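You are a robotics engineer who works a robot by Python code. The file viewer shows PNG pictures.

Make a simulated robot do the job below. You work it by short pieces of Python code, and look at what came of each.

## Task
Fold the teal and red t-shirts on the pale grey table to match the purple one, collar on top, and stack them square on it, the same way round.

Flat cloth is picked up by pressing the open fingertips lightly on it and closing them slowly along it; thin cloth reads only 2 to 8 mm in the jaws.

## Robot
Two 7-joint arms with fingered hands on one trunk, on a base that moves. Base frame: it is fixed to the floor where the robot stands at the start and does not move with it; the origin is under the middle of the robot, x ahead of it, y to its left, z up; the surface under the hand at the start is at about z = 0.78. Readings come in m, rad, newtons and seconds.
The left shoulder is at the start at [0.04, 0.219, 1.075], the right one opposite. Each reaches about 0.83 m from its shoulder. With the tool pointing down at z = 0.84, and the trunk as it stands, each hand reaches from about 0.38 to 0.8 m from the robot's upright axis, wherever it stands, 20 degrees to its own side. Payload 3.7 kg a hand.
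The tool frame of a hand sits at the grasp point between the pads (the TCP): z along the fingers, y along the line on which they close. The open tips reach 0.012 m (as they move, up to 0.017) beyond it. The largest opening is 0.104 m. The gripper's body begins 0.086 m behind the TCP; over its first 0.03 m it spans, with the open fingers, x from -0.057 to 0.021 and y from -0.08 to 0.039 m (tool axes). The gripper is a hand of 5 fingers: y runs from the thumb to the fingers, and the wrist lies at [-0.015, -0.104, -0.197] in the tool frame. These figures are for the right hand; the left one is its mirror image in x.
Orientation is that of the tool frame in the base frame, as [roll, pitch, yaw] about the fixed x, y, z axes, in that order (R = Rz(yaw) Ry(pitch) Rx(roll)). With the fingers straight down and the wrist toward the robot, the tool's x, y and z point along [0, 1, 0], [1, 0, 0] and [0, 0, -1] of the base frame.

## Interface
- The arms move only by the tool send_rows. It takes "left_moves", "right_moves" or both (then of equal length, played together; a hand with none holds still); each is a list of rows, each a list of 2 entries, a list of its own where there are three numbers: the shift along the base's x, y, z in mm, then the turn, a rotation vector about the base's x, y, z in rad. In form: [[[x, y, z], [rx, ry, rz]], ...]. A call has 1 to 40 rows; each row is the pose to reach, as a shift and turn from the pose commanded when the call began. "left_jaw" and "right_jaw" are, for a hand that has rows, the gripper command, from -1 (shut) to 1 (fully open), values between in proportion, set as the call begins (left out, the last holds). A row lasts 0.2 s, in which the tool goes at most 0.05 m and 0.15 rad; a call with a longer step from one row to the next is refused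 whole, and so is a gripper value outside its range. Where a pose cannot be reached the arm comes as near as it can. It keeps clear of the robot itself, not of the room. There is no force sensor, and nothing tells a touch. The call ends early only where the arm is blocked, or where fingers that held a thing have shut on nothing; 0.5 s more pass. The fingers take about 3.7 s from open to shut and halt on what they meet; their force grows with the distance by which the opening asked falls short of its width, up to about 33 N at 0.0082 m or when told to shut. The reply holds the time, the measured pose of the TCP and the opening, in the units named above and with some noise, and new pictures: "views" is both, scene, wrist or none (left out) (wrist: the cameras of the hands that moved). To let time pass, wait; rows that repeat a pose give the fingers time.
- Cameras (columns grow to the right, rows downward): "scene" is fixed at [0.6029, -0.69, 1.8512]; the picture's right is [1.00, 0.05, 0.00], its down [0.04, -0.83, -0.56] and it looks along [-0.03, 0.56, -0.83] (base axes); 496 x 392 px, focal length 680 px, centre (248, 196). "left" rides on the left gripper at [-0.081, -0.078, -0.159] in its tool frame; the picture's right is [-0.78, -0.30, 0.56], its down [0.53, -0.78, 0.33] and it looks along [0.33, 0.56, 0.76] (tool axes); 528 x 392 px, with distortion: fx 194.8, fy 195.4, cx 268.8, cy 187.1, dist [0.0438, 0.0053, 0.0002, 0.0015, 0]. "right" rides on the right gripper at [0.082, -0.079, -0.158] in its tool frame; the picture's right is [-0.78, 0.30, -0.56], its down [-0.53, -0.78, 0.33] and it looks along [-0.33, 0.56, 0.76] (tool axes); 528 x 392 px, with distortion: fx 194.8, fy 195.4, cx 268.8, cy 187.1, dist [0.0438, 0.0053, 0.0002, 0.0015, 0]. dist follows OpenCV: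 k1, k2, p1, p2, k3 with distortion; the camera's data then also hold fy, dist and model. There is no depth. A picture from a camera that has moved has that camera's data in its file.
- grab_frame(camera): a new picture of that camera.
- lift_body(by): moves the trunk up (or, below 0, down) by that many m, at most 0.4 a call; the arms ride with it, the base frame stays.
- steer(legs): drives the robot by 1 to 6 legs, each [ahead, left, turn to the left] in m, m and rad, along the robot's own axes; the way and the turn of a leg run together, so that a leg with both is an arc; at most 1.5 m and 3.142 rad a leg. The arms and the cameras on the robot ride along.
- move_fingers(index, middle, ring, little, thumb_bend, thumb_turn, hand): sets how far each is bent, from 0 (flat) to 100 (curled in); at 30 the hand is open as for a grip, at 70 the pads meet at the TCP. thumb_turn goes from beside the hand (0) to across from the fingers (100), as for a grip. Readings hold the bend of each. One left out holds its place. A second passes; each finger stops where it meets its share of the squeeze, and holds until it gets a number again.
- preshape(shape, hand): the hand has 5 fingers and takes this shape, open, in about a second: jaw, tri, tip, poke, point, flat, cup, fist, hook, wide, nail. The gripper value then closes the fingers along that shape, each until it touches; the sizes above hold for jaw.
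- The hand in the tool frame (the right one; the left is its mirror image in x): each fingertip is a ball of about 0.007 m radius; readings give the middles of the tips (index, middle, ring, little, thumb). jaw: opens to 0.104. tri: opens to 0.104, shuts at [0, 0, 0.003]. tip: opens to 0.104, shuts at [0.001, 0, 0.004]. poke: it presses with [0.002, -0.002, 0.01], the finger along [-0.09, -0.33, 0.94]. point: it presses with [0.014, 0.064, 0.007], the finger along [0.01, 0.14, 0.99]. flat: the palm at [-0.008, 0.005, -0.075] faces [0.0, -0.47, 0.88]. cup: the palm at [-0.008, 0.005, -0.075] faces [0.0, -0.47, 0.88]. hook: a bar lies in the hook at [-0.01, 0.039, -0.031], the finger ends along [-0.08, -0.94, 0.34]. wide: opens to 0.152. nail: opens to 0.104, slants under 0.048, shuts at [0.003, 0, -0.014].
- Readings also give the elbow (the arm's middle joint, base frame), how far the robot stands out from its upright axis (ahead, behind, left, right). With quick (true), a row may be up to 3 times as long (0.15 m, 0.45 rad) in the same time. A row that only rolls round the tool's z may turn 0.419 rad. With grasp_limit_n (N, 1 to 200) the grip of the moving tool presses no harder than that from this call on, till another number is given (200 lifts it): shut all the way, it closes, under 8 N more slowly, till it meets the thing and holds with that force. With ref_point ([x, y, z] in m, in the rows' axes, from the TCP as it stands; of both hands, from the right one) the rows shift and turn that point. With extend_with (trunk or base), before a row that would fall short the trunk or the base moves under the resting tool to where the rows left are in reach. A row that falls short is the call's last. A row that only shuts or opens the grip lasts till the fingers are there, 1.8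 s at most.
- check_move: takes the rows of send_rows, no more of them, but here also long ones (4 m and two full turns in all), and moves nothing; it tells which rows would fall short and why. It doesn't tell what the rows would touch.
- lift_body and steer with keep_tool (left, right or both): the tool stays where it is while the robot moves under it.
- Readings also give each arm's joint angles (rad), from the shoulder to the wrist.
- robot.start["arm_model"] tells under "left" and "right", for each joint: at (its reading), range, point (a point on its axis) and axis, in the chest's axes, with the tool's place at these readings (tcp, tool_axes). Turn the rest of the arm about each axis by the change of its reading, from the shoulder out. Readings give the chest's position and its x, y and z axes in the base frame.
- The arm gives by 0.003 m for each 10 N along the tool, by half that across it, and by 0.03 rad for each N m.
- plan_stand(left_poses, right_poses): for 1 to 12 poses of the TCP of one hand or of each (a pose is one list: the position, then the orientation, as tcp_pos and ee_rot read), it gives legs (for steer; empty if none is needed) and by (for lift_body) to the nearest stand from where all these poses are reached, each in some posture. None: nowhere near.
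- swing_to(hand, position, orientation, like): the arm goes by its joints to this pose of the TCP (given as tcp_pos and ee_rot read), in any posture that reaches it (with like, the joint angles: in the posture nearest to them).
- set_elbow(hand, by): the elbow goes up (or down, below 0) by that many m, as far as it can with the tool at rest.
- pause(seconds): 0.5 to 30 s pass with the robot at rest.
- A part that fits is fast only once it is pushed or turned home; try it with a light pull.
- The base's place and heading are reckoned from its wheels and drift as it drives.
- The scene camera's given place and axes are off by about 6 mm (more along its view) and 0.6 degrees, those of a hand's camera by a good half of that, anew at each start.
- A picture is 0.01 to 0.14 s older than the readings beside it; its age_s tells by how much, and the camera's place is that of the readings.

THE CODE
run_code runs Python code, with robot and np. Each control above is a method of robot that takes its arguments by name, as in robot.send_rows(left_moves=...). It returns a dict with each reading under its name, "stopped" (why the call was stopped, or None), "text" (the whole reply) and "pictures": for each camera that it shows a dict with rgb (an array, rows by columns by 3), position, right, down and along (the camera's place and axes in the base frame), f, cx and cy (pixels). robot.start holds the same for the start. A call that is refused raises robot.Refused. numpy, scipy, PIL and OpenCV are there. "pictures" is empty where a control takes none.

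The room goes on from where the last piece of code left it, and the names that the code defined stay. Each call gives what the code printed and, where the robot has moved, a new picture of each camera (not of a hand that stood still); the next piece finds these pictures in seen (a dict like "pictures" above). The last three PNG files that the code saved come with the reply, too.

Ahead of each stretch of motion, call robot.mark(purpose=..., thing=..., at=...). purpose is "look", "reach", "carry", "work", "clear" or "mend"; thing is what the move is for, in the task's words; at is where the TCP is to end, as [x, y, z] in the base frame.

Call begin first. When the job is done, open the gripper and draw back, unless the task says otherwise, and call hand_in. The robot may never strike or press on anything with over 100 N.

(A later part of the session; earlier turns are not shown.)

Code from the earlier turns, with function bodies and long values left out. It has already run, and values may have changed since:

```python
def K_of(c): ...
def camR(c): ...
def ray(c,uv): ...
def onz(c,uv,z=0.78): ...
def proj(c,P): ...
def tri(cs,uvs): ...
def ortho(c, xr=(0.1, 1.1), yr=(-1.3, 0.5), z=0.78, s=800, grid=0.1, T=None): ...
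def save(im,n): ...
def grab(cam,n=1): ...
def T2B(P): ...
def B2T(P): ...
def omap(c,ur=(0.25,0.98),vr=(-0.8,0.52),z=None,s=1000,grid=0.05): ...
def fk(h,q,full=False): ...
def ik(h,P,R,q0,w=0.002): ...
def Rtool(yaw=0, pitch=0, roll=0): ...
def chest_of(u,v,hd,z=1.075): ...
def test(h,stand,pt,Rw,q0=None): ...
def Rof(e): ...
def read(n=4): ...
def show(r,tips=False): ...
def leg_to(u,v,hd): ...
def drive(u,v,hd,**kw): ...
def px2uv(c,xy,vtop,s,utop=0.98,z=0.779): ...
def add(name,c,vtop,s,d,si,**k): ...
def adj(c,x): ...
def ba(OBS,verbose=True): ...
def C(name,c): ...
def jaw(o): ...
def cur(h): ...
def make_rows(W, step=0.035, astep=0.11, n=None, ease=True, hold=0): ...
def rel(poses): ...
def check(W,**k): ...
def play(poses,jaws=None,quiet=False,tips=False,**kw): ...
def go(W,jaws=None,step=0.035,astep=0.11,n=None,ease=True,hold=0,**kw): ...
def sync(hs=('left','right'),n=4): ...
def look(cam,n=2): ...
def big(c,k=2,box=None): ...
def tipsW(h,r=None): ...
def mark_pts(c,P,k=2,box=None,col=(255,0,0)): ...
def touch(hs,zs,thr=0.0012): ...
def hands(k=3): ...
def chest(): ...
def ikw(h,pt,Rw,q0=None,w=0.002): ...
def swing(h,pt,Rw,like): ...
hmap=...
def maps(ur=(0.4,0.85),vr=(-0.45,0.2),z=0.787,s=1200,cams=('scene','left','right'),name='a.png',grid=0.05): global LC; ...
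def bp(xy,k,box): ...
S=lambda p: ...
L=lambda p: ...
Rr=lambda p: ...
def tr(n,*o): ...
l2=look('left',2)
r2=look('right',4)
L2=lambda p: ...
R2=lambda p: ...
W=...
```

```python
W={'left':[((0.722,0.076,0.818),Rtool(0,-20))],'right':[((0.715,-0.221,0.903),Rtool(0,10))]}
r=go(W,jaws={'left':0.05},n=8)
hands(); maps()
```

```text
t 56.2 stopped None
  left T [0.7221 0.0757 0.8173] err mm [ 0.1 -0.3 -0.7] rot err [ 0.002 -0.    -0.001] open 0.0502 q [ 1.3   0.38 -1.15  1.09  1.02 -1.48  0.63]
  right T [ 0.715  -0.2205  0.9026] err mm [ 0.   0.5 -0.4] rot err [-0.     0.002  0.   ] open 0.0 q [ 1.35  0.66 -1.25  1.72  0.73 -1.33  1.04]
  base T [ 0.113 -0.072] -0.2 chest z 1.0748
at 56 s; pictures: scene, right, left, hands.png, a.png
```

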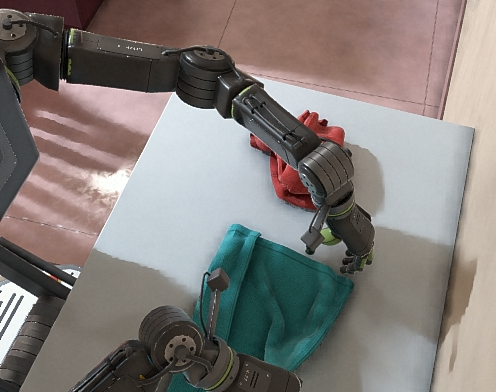

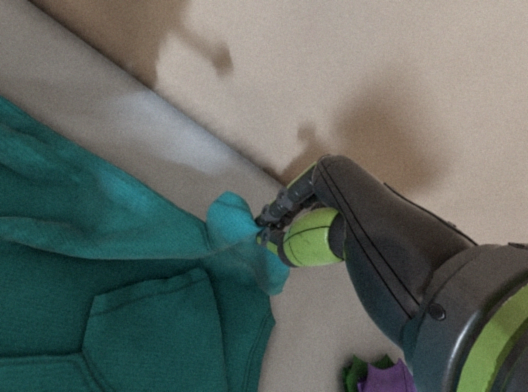

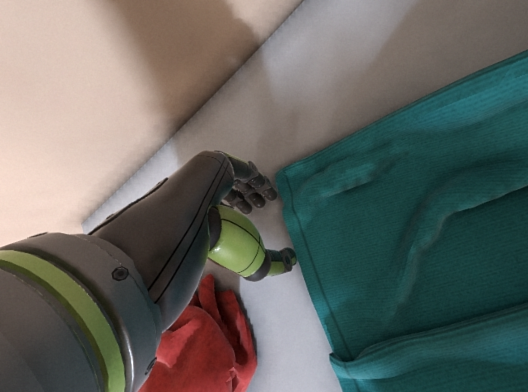

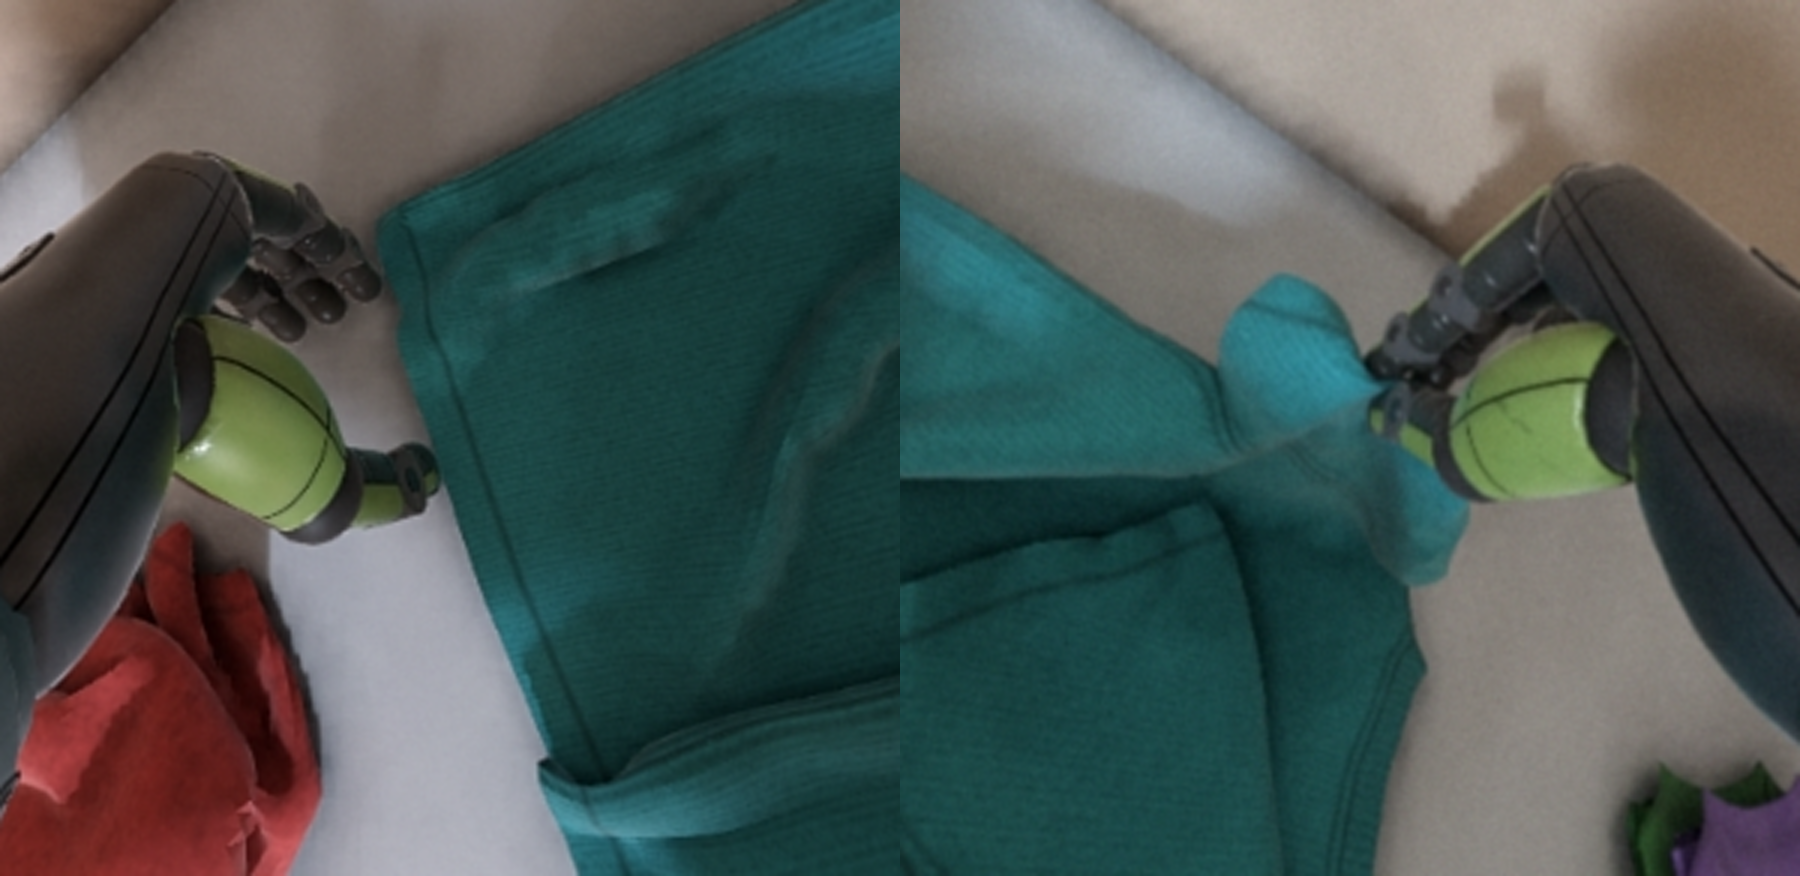

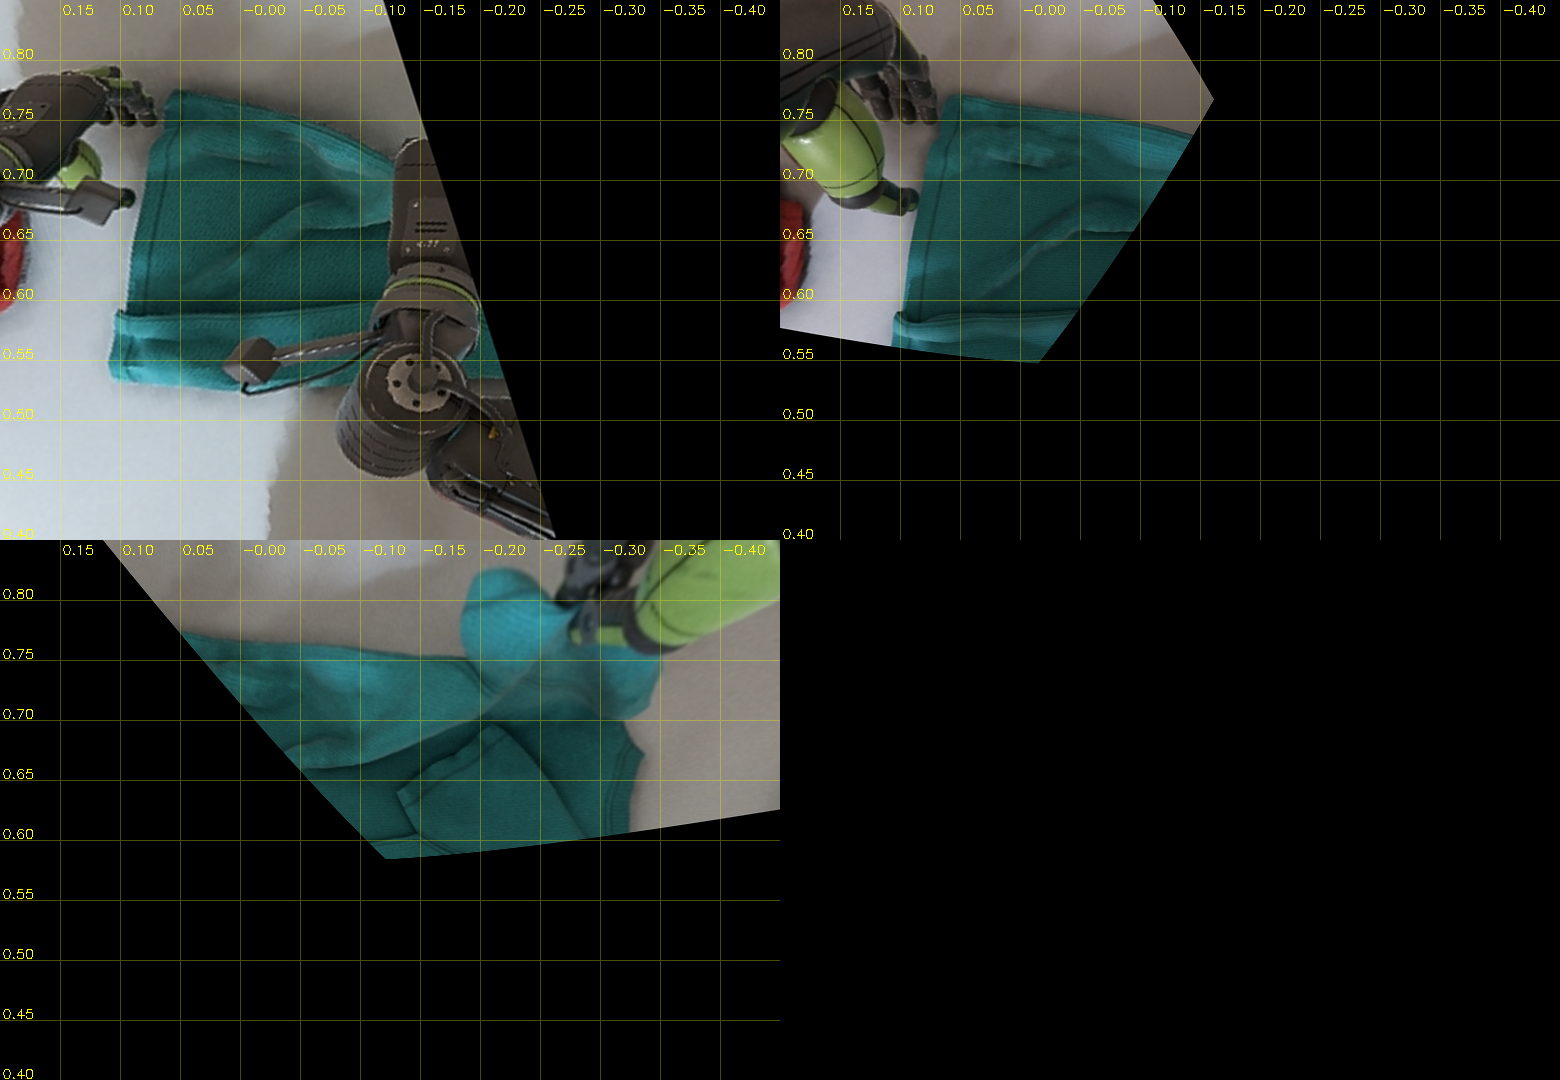

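```python
robot.mark(purpose='mend',thing='teal t-shirt: far hem corner',at=T2B([0.745,0.047,0.788]).tolist())
W={'left':[((0.738,0.055,0.816),Rtool(0,-5)),((0.745,0.047,0.803),Rtool(0,2))],'right':[((0.77,-0.22,0.885),Rtool(0,5)),((0.815,-0.218,0.835),Rtool(0,0))]}
r=go(W,jaws={'left':0.024},step=0.025)
hmap(0.784); maps()
```

```text
t 58.0 stopped None
  left T [0.745  0.0471 0.8029] err mm [-0.   0.1 -0.1] rot err [ 0.002  0.001 -0.001] open 0.0221 q [ 1.2   0.46 -1.22  1.39  0.68 -1.24  0.92]
  right T [ 0.8152 -0.217   0.8347] err mm [ 0.2  1.  -0.3] rot err [-0.002 -0.002  0.003] open 0.0 q [ 1.36  0.33 -1.24  0.95  0.88 -1.12  0.65]
  base T [ 0.113 -0.072] -0.2 chest z 1.0739
at 58 s; pictures: scene, right, left, hmap.png, a.png
```

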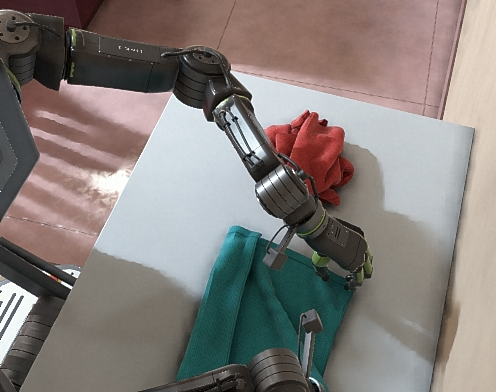

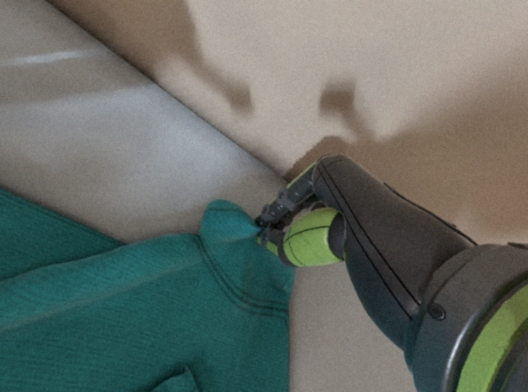

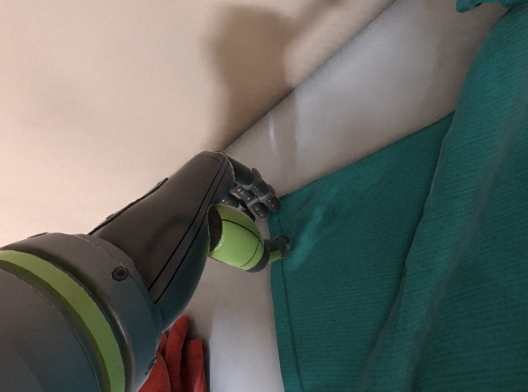

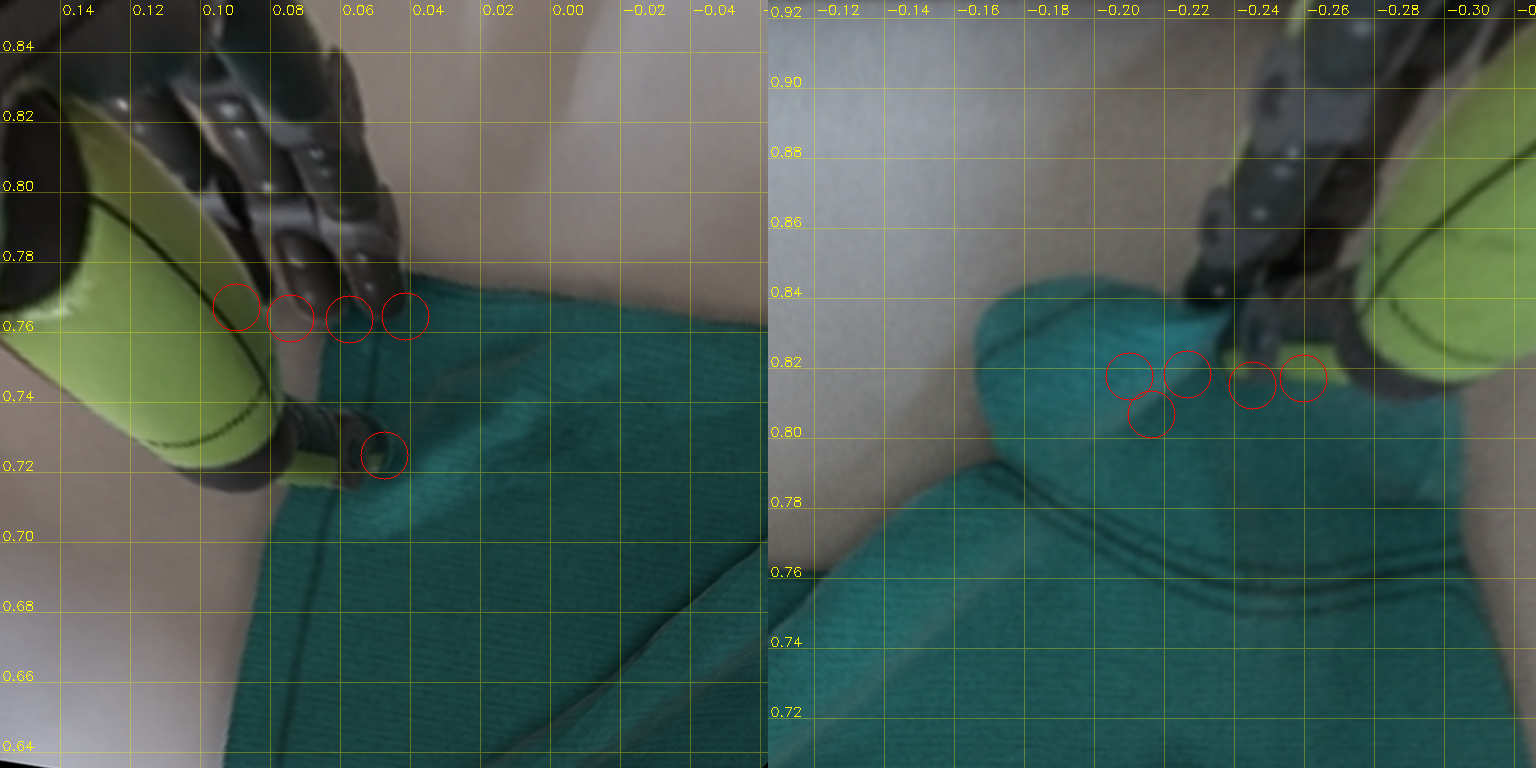

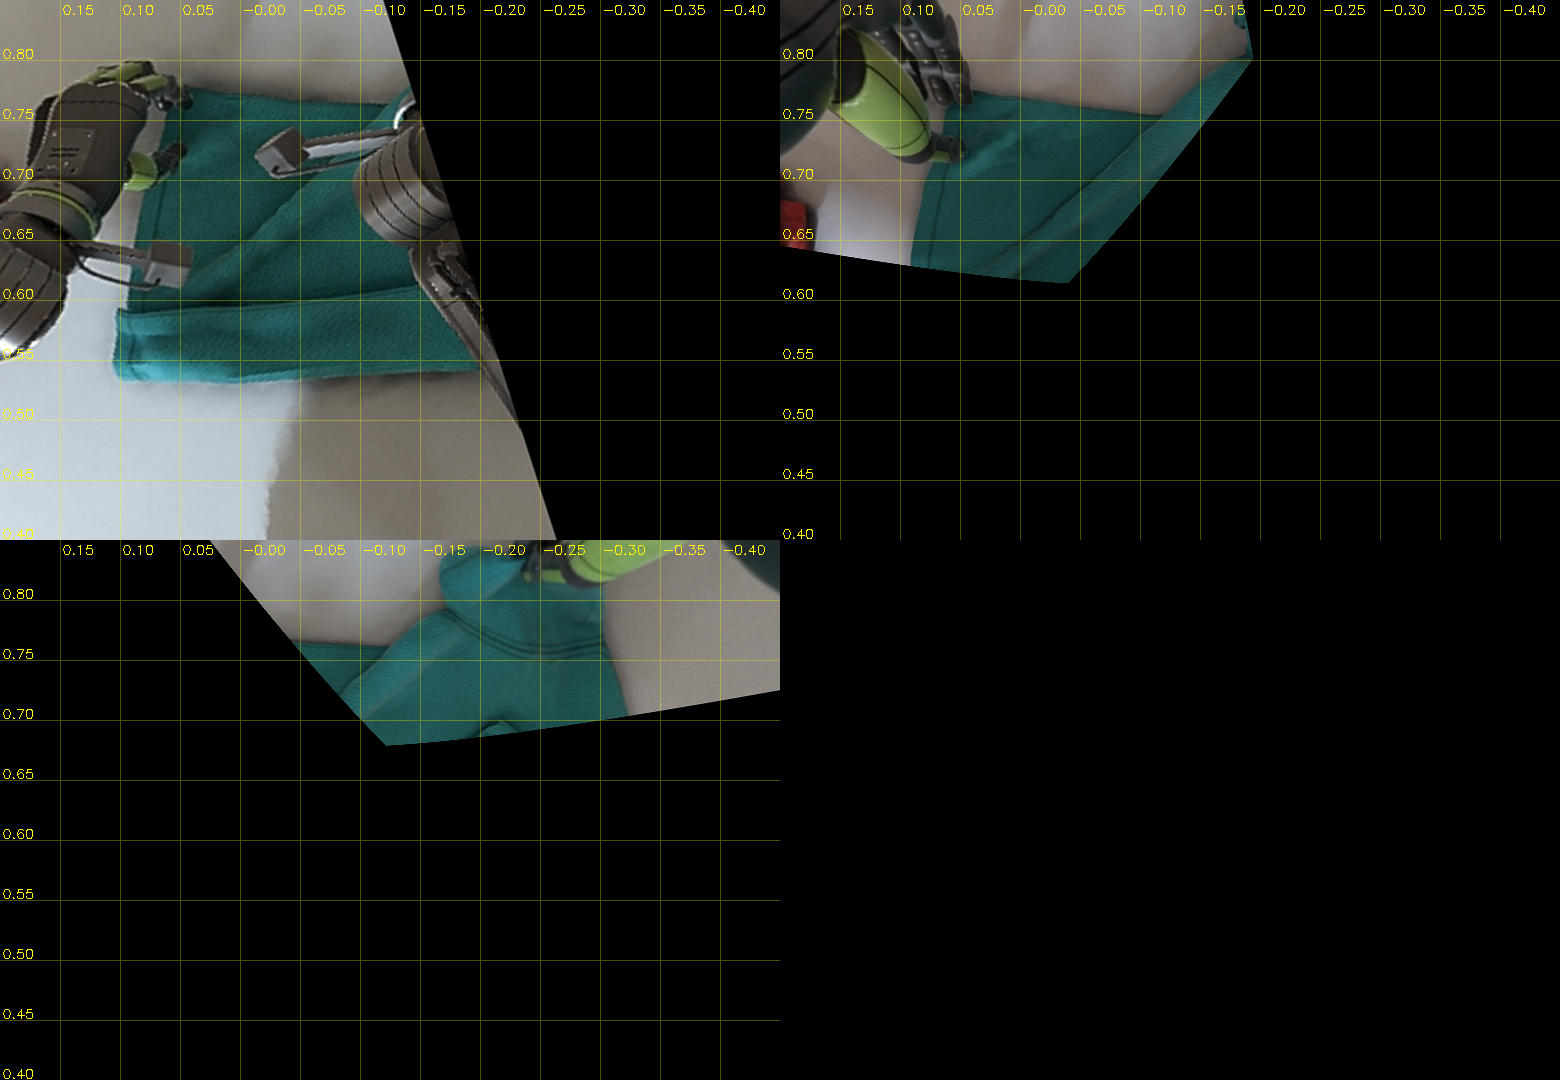

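```python
r=go({'left':[((0.754,0.045,0.788),None)]},n=2,hold=1)
r=go({'left':[((0.745,0.045,0.788),None)]},jaws={'left':0},n=4,ease=False,hold=2,tips=True)
r=go({'left':[((0.748,0.052,0.803),None),((0.762,0.088,0.806),None)]},step=0.02)
hands(); maps()
```

```text
t 58.9 stopped None
  left T [0.7534 0.0447 0.7903] err mm [-0.6 -0.3  2.3] rot err [ 0.     0.003 -0.001] open 0.0224 q [ 1.19  0.43 -1.23  1.33  0.68 -1.2   0.9 ]
  right T [ 0.8143 -0.2177  0.8346] err mm [-0.7  0.3 -0.4] rot err [-0.002 -0.004  0.002] open 0.0 q [ 1.35  0.33 -1.25  0.96  0.88 -1.12  0.65]
  base T [ 0.113 -0.072] -0.1 chest z 1.0738
t 60.6 stopped None
  left T [0.7454 0.0442 0.7905] err mm [ 0.4 -0.8  2.5] rot err [-0.002 -0.002 -0.002] open 0.0 q [ 1.18  0.45 -1.23  1.38  0.66 -1.21  0.92]
     bend [68.0, 71.0, 72.0, 72.0, 70.0, 100.0] tips [[-0.0074, 0.0043, 0.0053], [0.0108, 0.0034, 0.0035], [0.027, -0.0001, 0.0003], [0.0435, 0.0007, -0.012], [0.0011, -0.006, 0.0042]]
  right T [ 0.8145 -0.2175  0.8344] err mm [-0.5  0.5 -0.6] rot err [-0.002 -0.004  0.002] open 0.0 q [ 1.35  0.33 -1.25  0.95  0.88 -1.12  0.65]
     bend [70.0, 71.0, 72.0, 72.0, 70.0, 100.0] tips [[0.0066, 0.0023, 0.0035], [-0.01, 0.0031, 0.0042], [-0.0285, -0.0003, 0.0004], [-0.043, 0.0017, -0.0115], [0.0006, -0.0085, 0.003]]
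  base T [ 0.113 -0.072] -0.1 chest z 1.0738
t 61.8 stopped None
  left T [0.762  0.0878 0.8056] err mm [ 0.  -0.2 -0.4] rot err [-0.002  0.001 -0.002] open 0.0 q [ 1.2   0.51 -1.18  1.33  0.74 -1.18  0.81]
  right T [ 0.8145 -0.2168  0.8343] err mm [-0.5  1.2 -0.7] rot err [-0.002 -0.004  0.002] open 0.0 q [ 1.35  0.33 -1.25  0.96  0.88 -1.12  0.65]
  base T [ 0.113 -0.072] -0.2 chest z 1.0736
at 62 s; pictures: scene, left, hands.png, a.png
```

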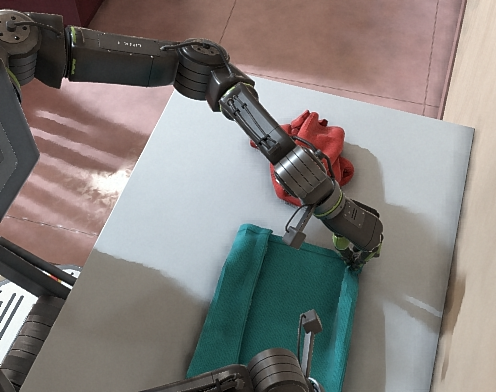

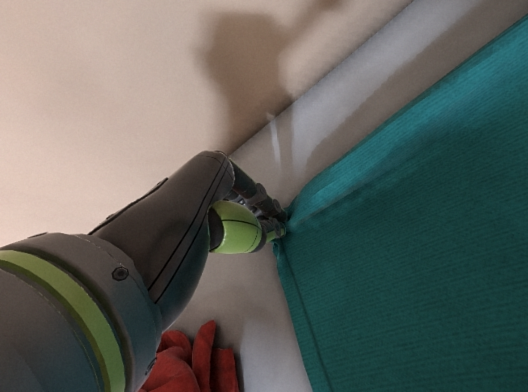

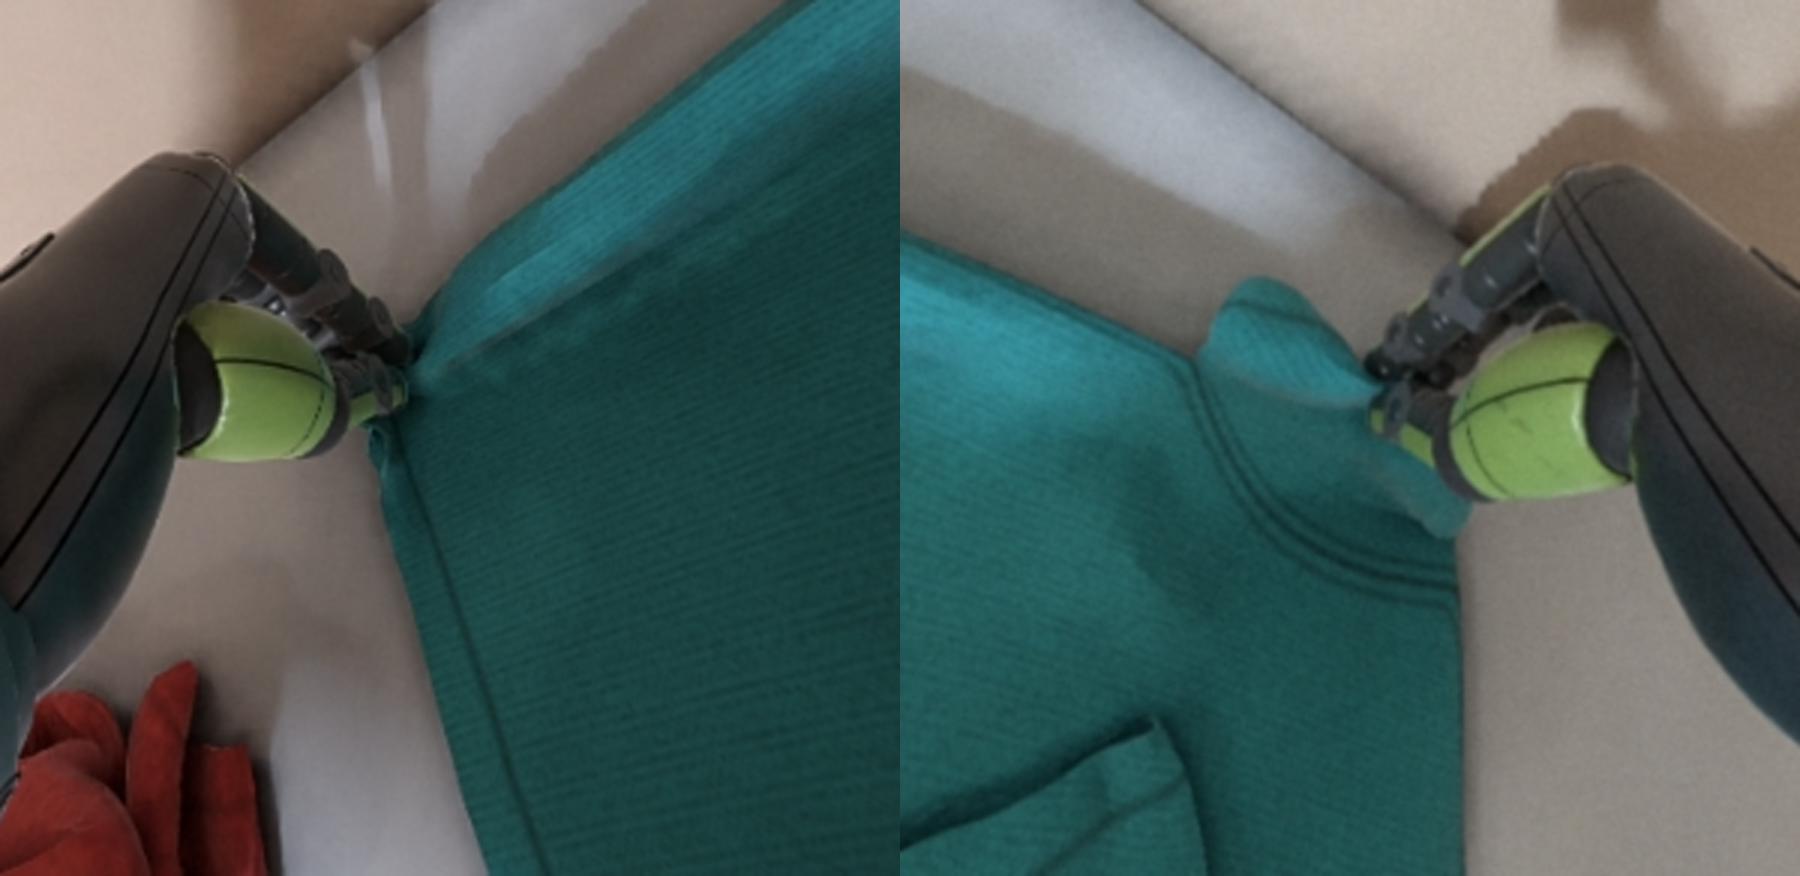

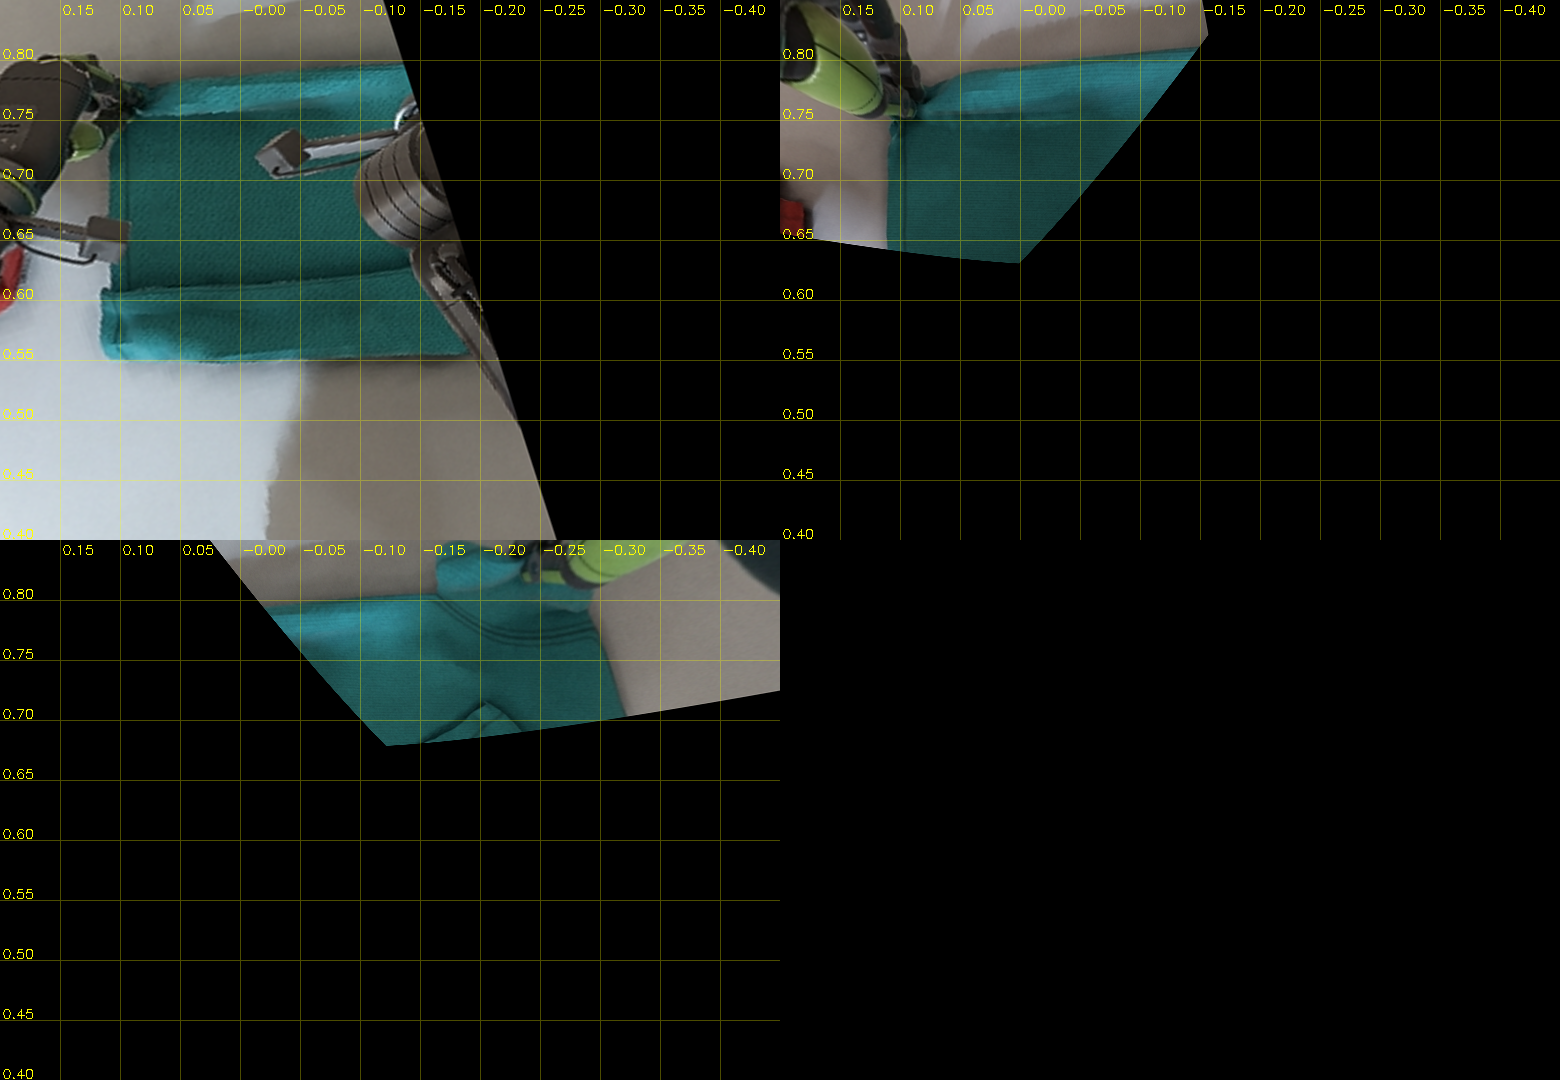

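```python
robot.mark(purpose='work',thing='teal t-shirt: fold far side in',at=T2B([0.67,-0.217,0.826]).tolist())
W={'left':[((0.752,0.088,0.818),Rtool(0,4)),((0.738,0.088,0.822),Rtool(0,10)),((0.726,0.088,0.818),Rtool(0,16)),((0.718,0.088,0.812),Rtool(0,20))],
   'right':[((0.790,-0.217,0.868),Rtool(0,4)),((0.745,-0.217,0.884),Rtool(0,10)),((0.700,-0.217,0.866),Rtool(0,16)),((0.676,-0.218,0.832),Rtool(0,20))]}
r=go(W,step=0.022)
hands(); maps()
```

```text
t 64.9 stopped None
  left T [0.7187 0.0882 0.8118] err mm [ 0.7  0.2 -0.2] rot err [-0.002  0.003 -0.004] open 0.0 q [ 1.03  0.7  -1.21  1.77  0.3  -1.12  1.16]
  right T [ 0.6759 -0.2172  0.8318] err mm [-0.1  0.8 -0.2] rot err [-0.    -0.001 -0.002] open 0.0 q [ 1.13  0.75 -1.34  1.96  0.3  -1.26  1.3 ]
  base T [ 0.113 -0.072] -0.2 chest z 1.0747
at 65 s; pictures: scene, right, left, hands.png, a.png
```

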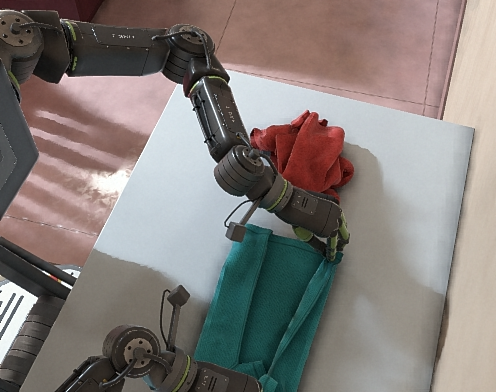

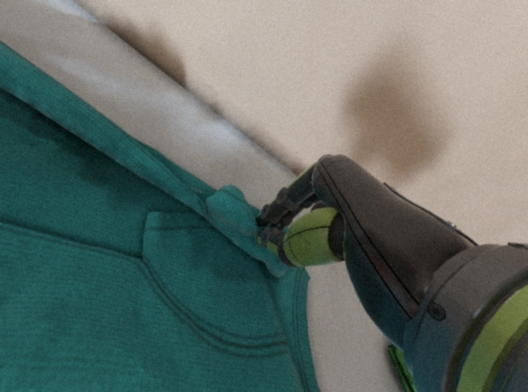

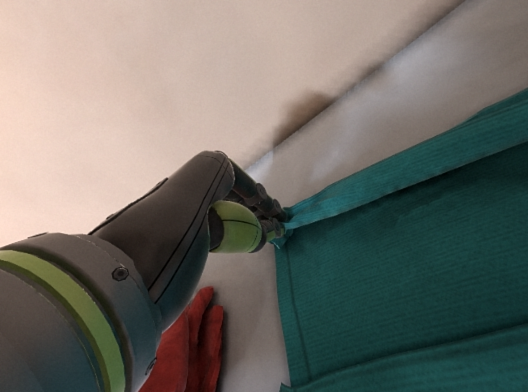

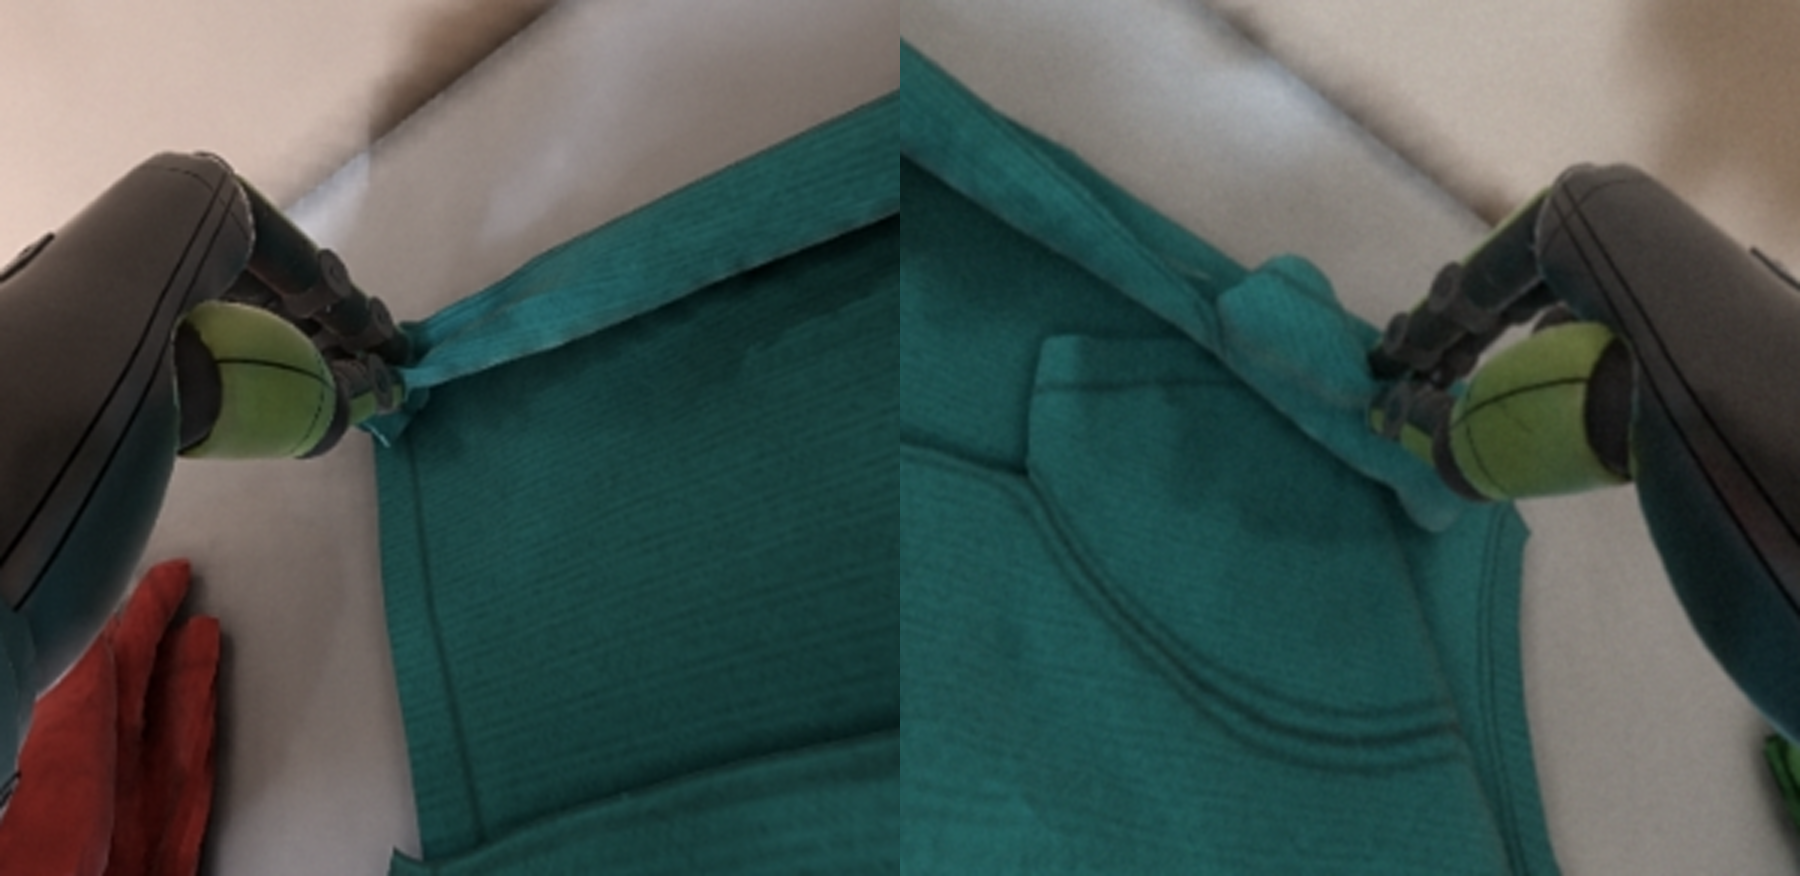

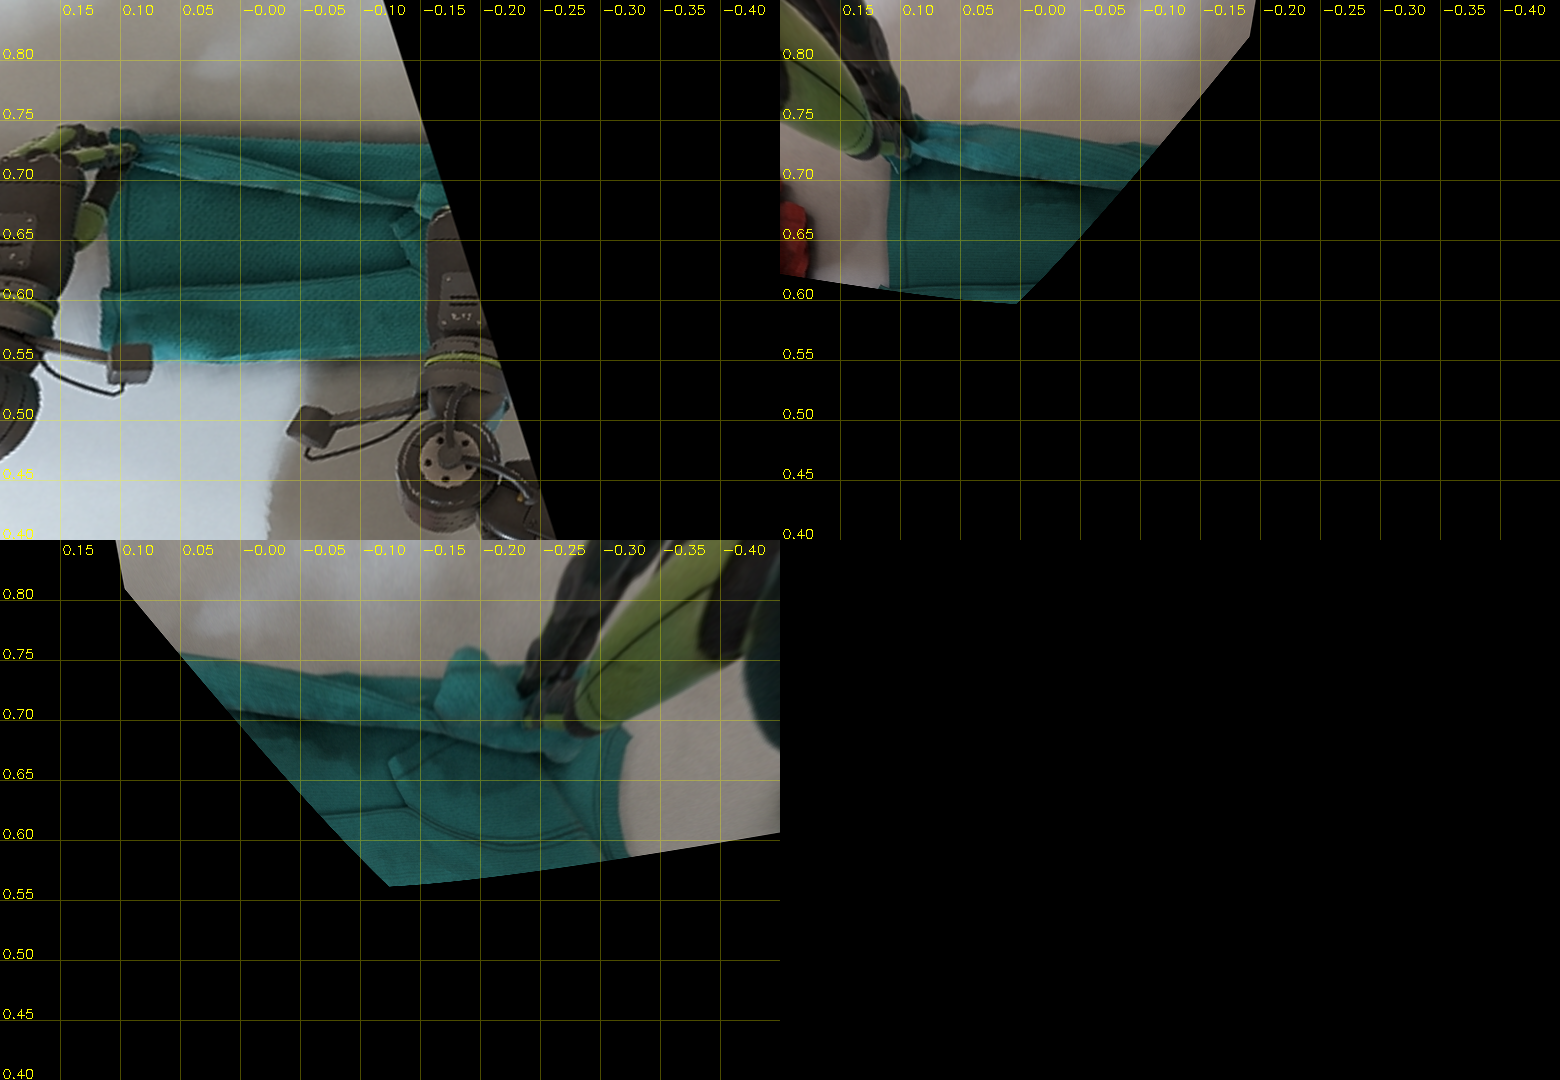

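```python
W={'left':[((0.712,0.088,0.811),Rtool(0,5))],'right':[((0.664,-0.216,0.822),Rtool(0,5))]}
r=go(W,jaws={'left':0.045,'right':0.055},n=8)
hands(); maps(); hmap(0.80)
```

```text
t 66.9 stopped None
  left T [0.7119 0.0882 0.8107] err mm [-0.1  0.2 -0.3] rot err [-0.003 -0.    -0.002] open 0.0455 q [ 1.14  0.64 -1.19  1.64  0.64 -1.25  0.97]
  right T [ 0.664 -0.216  0.823] err mm [0. 0. 1.] rot err [-0.002  0.002 -0.002] open 0.0548 q [ 1.23  0.7  -1.33  1.85  0.66 -1.33  1.16]
  base T [ 0.113 -0.072] -0.2 chest z 1.0734
at 67 s; pictures: scene, right, left, hands.png, a.png, hmap.png
```

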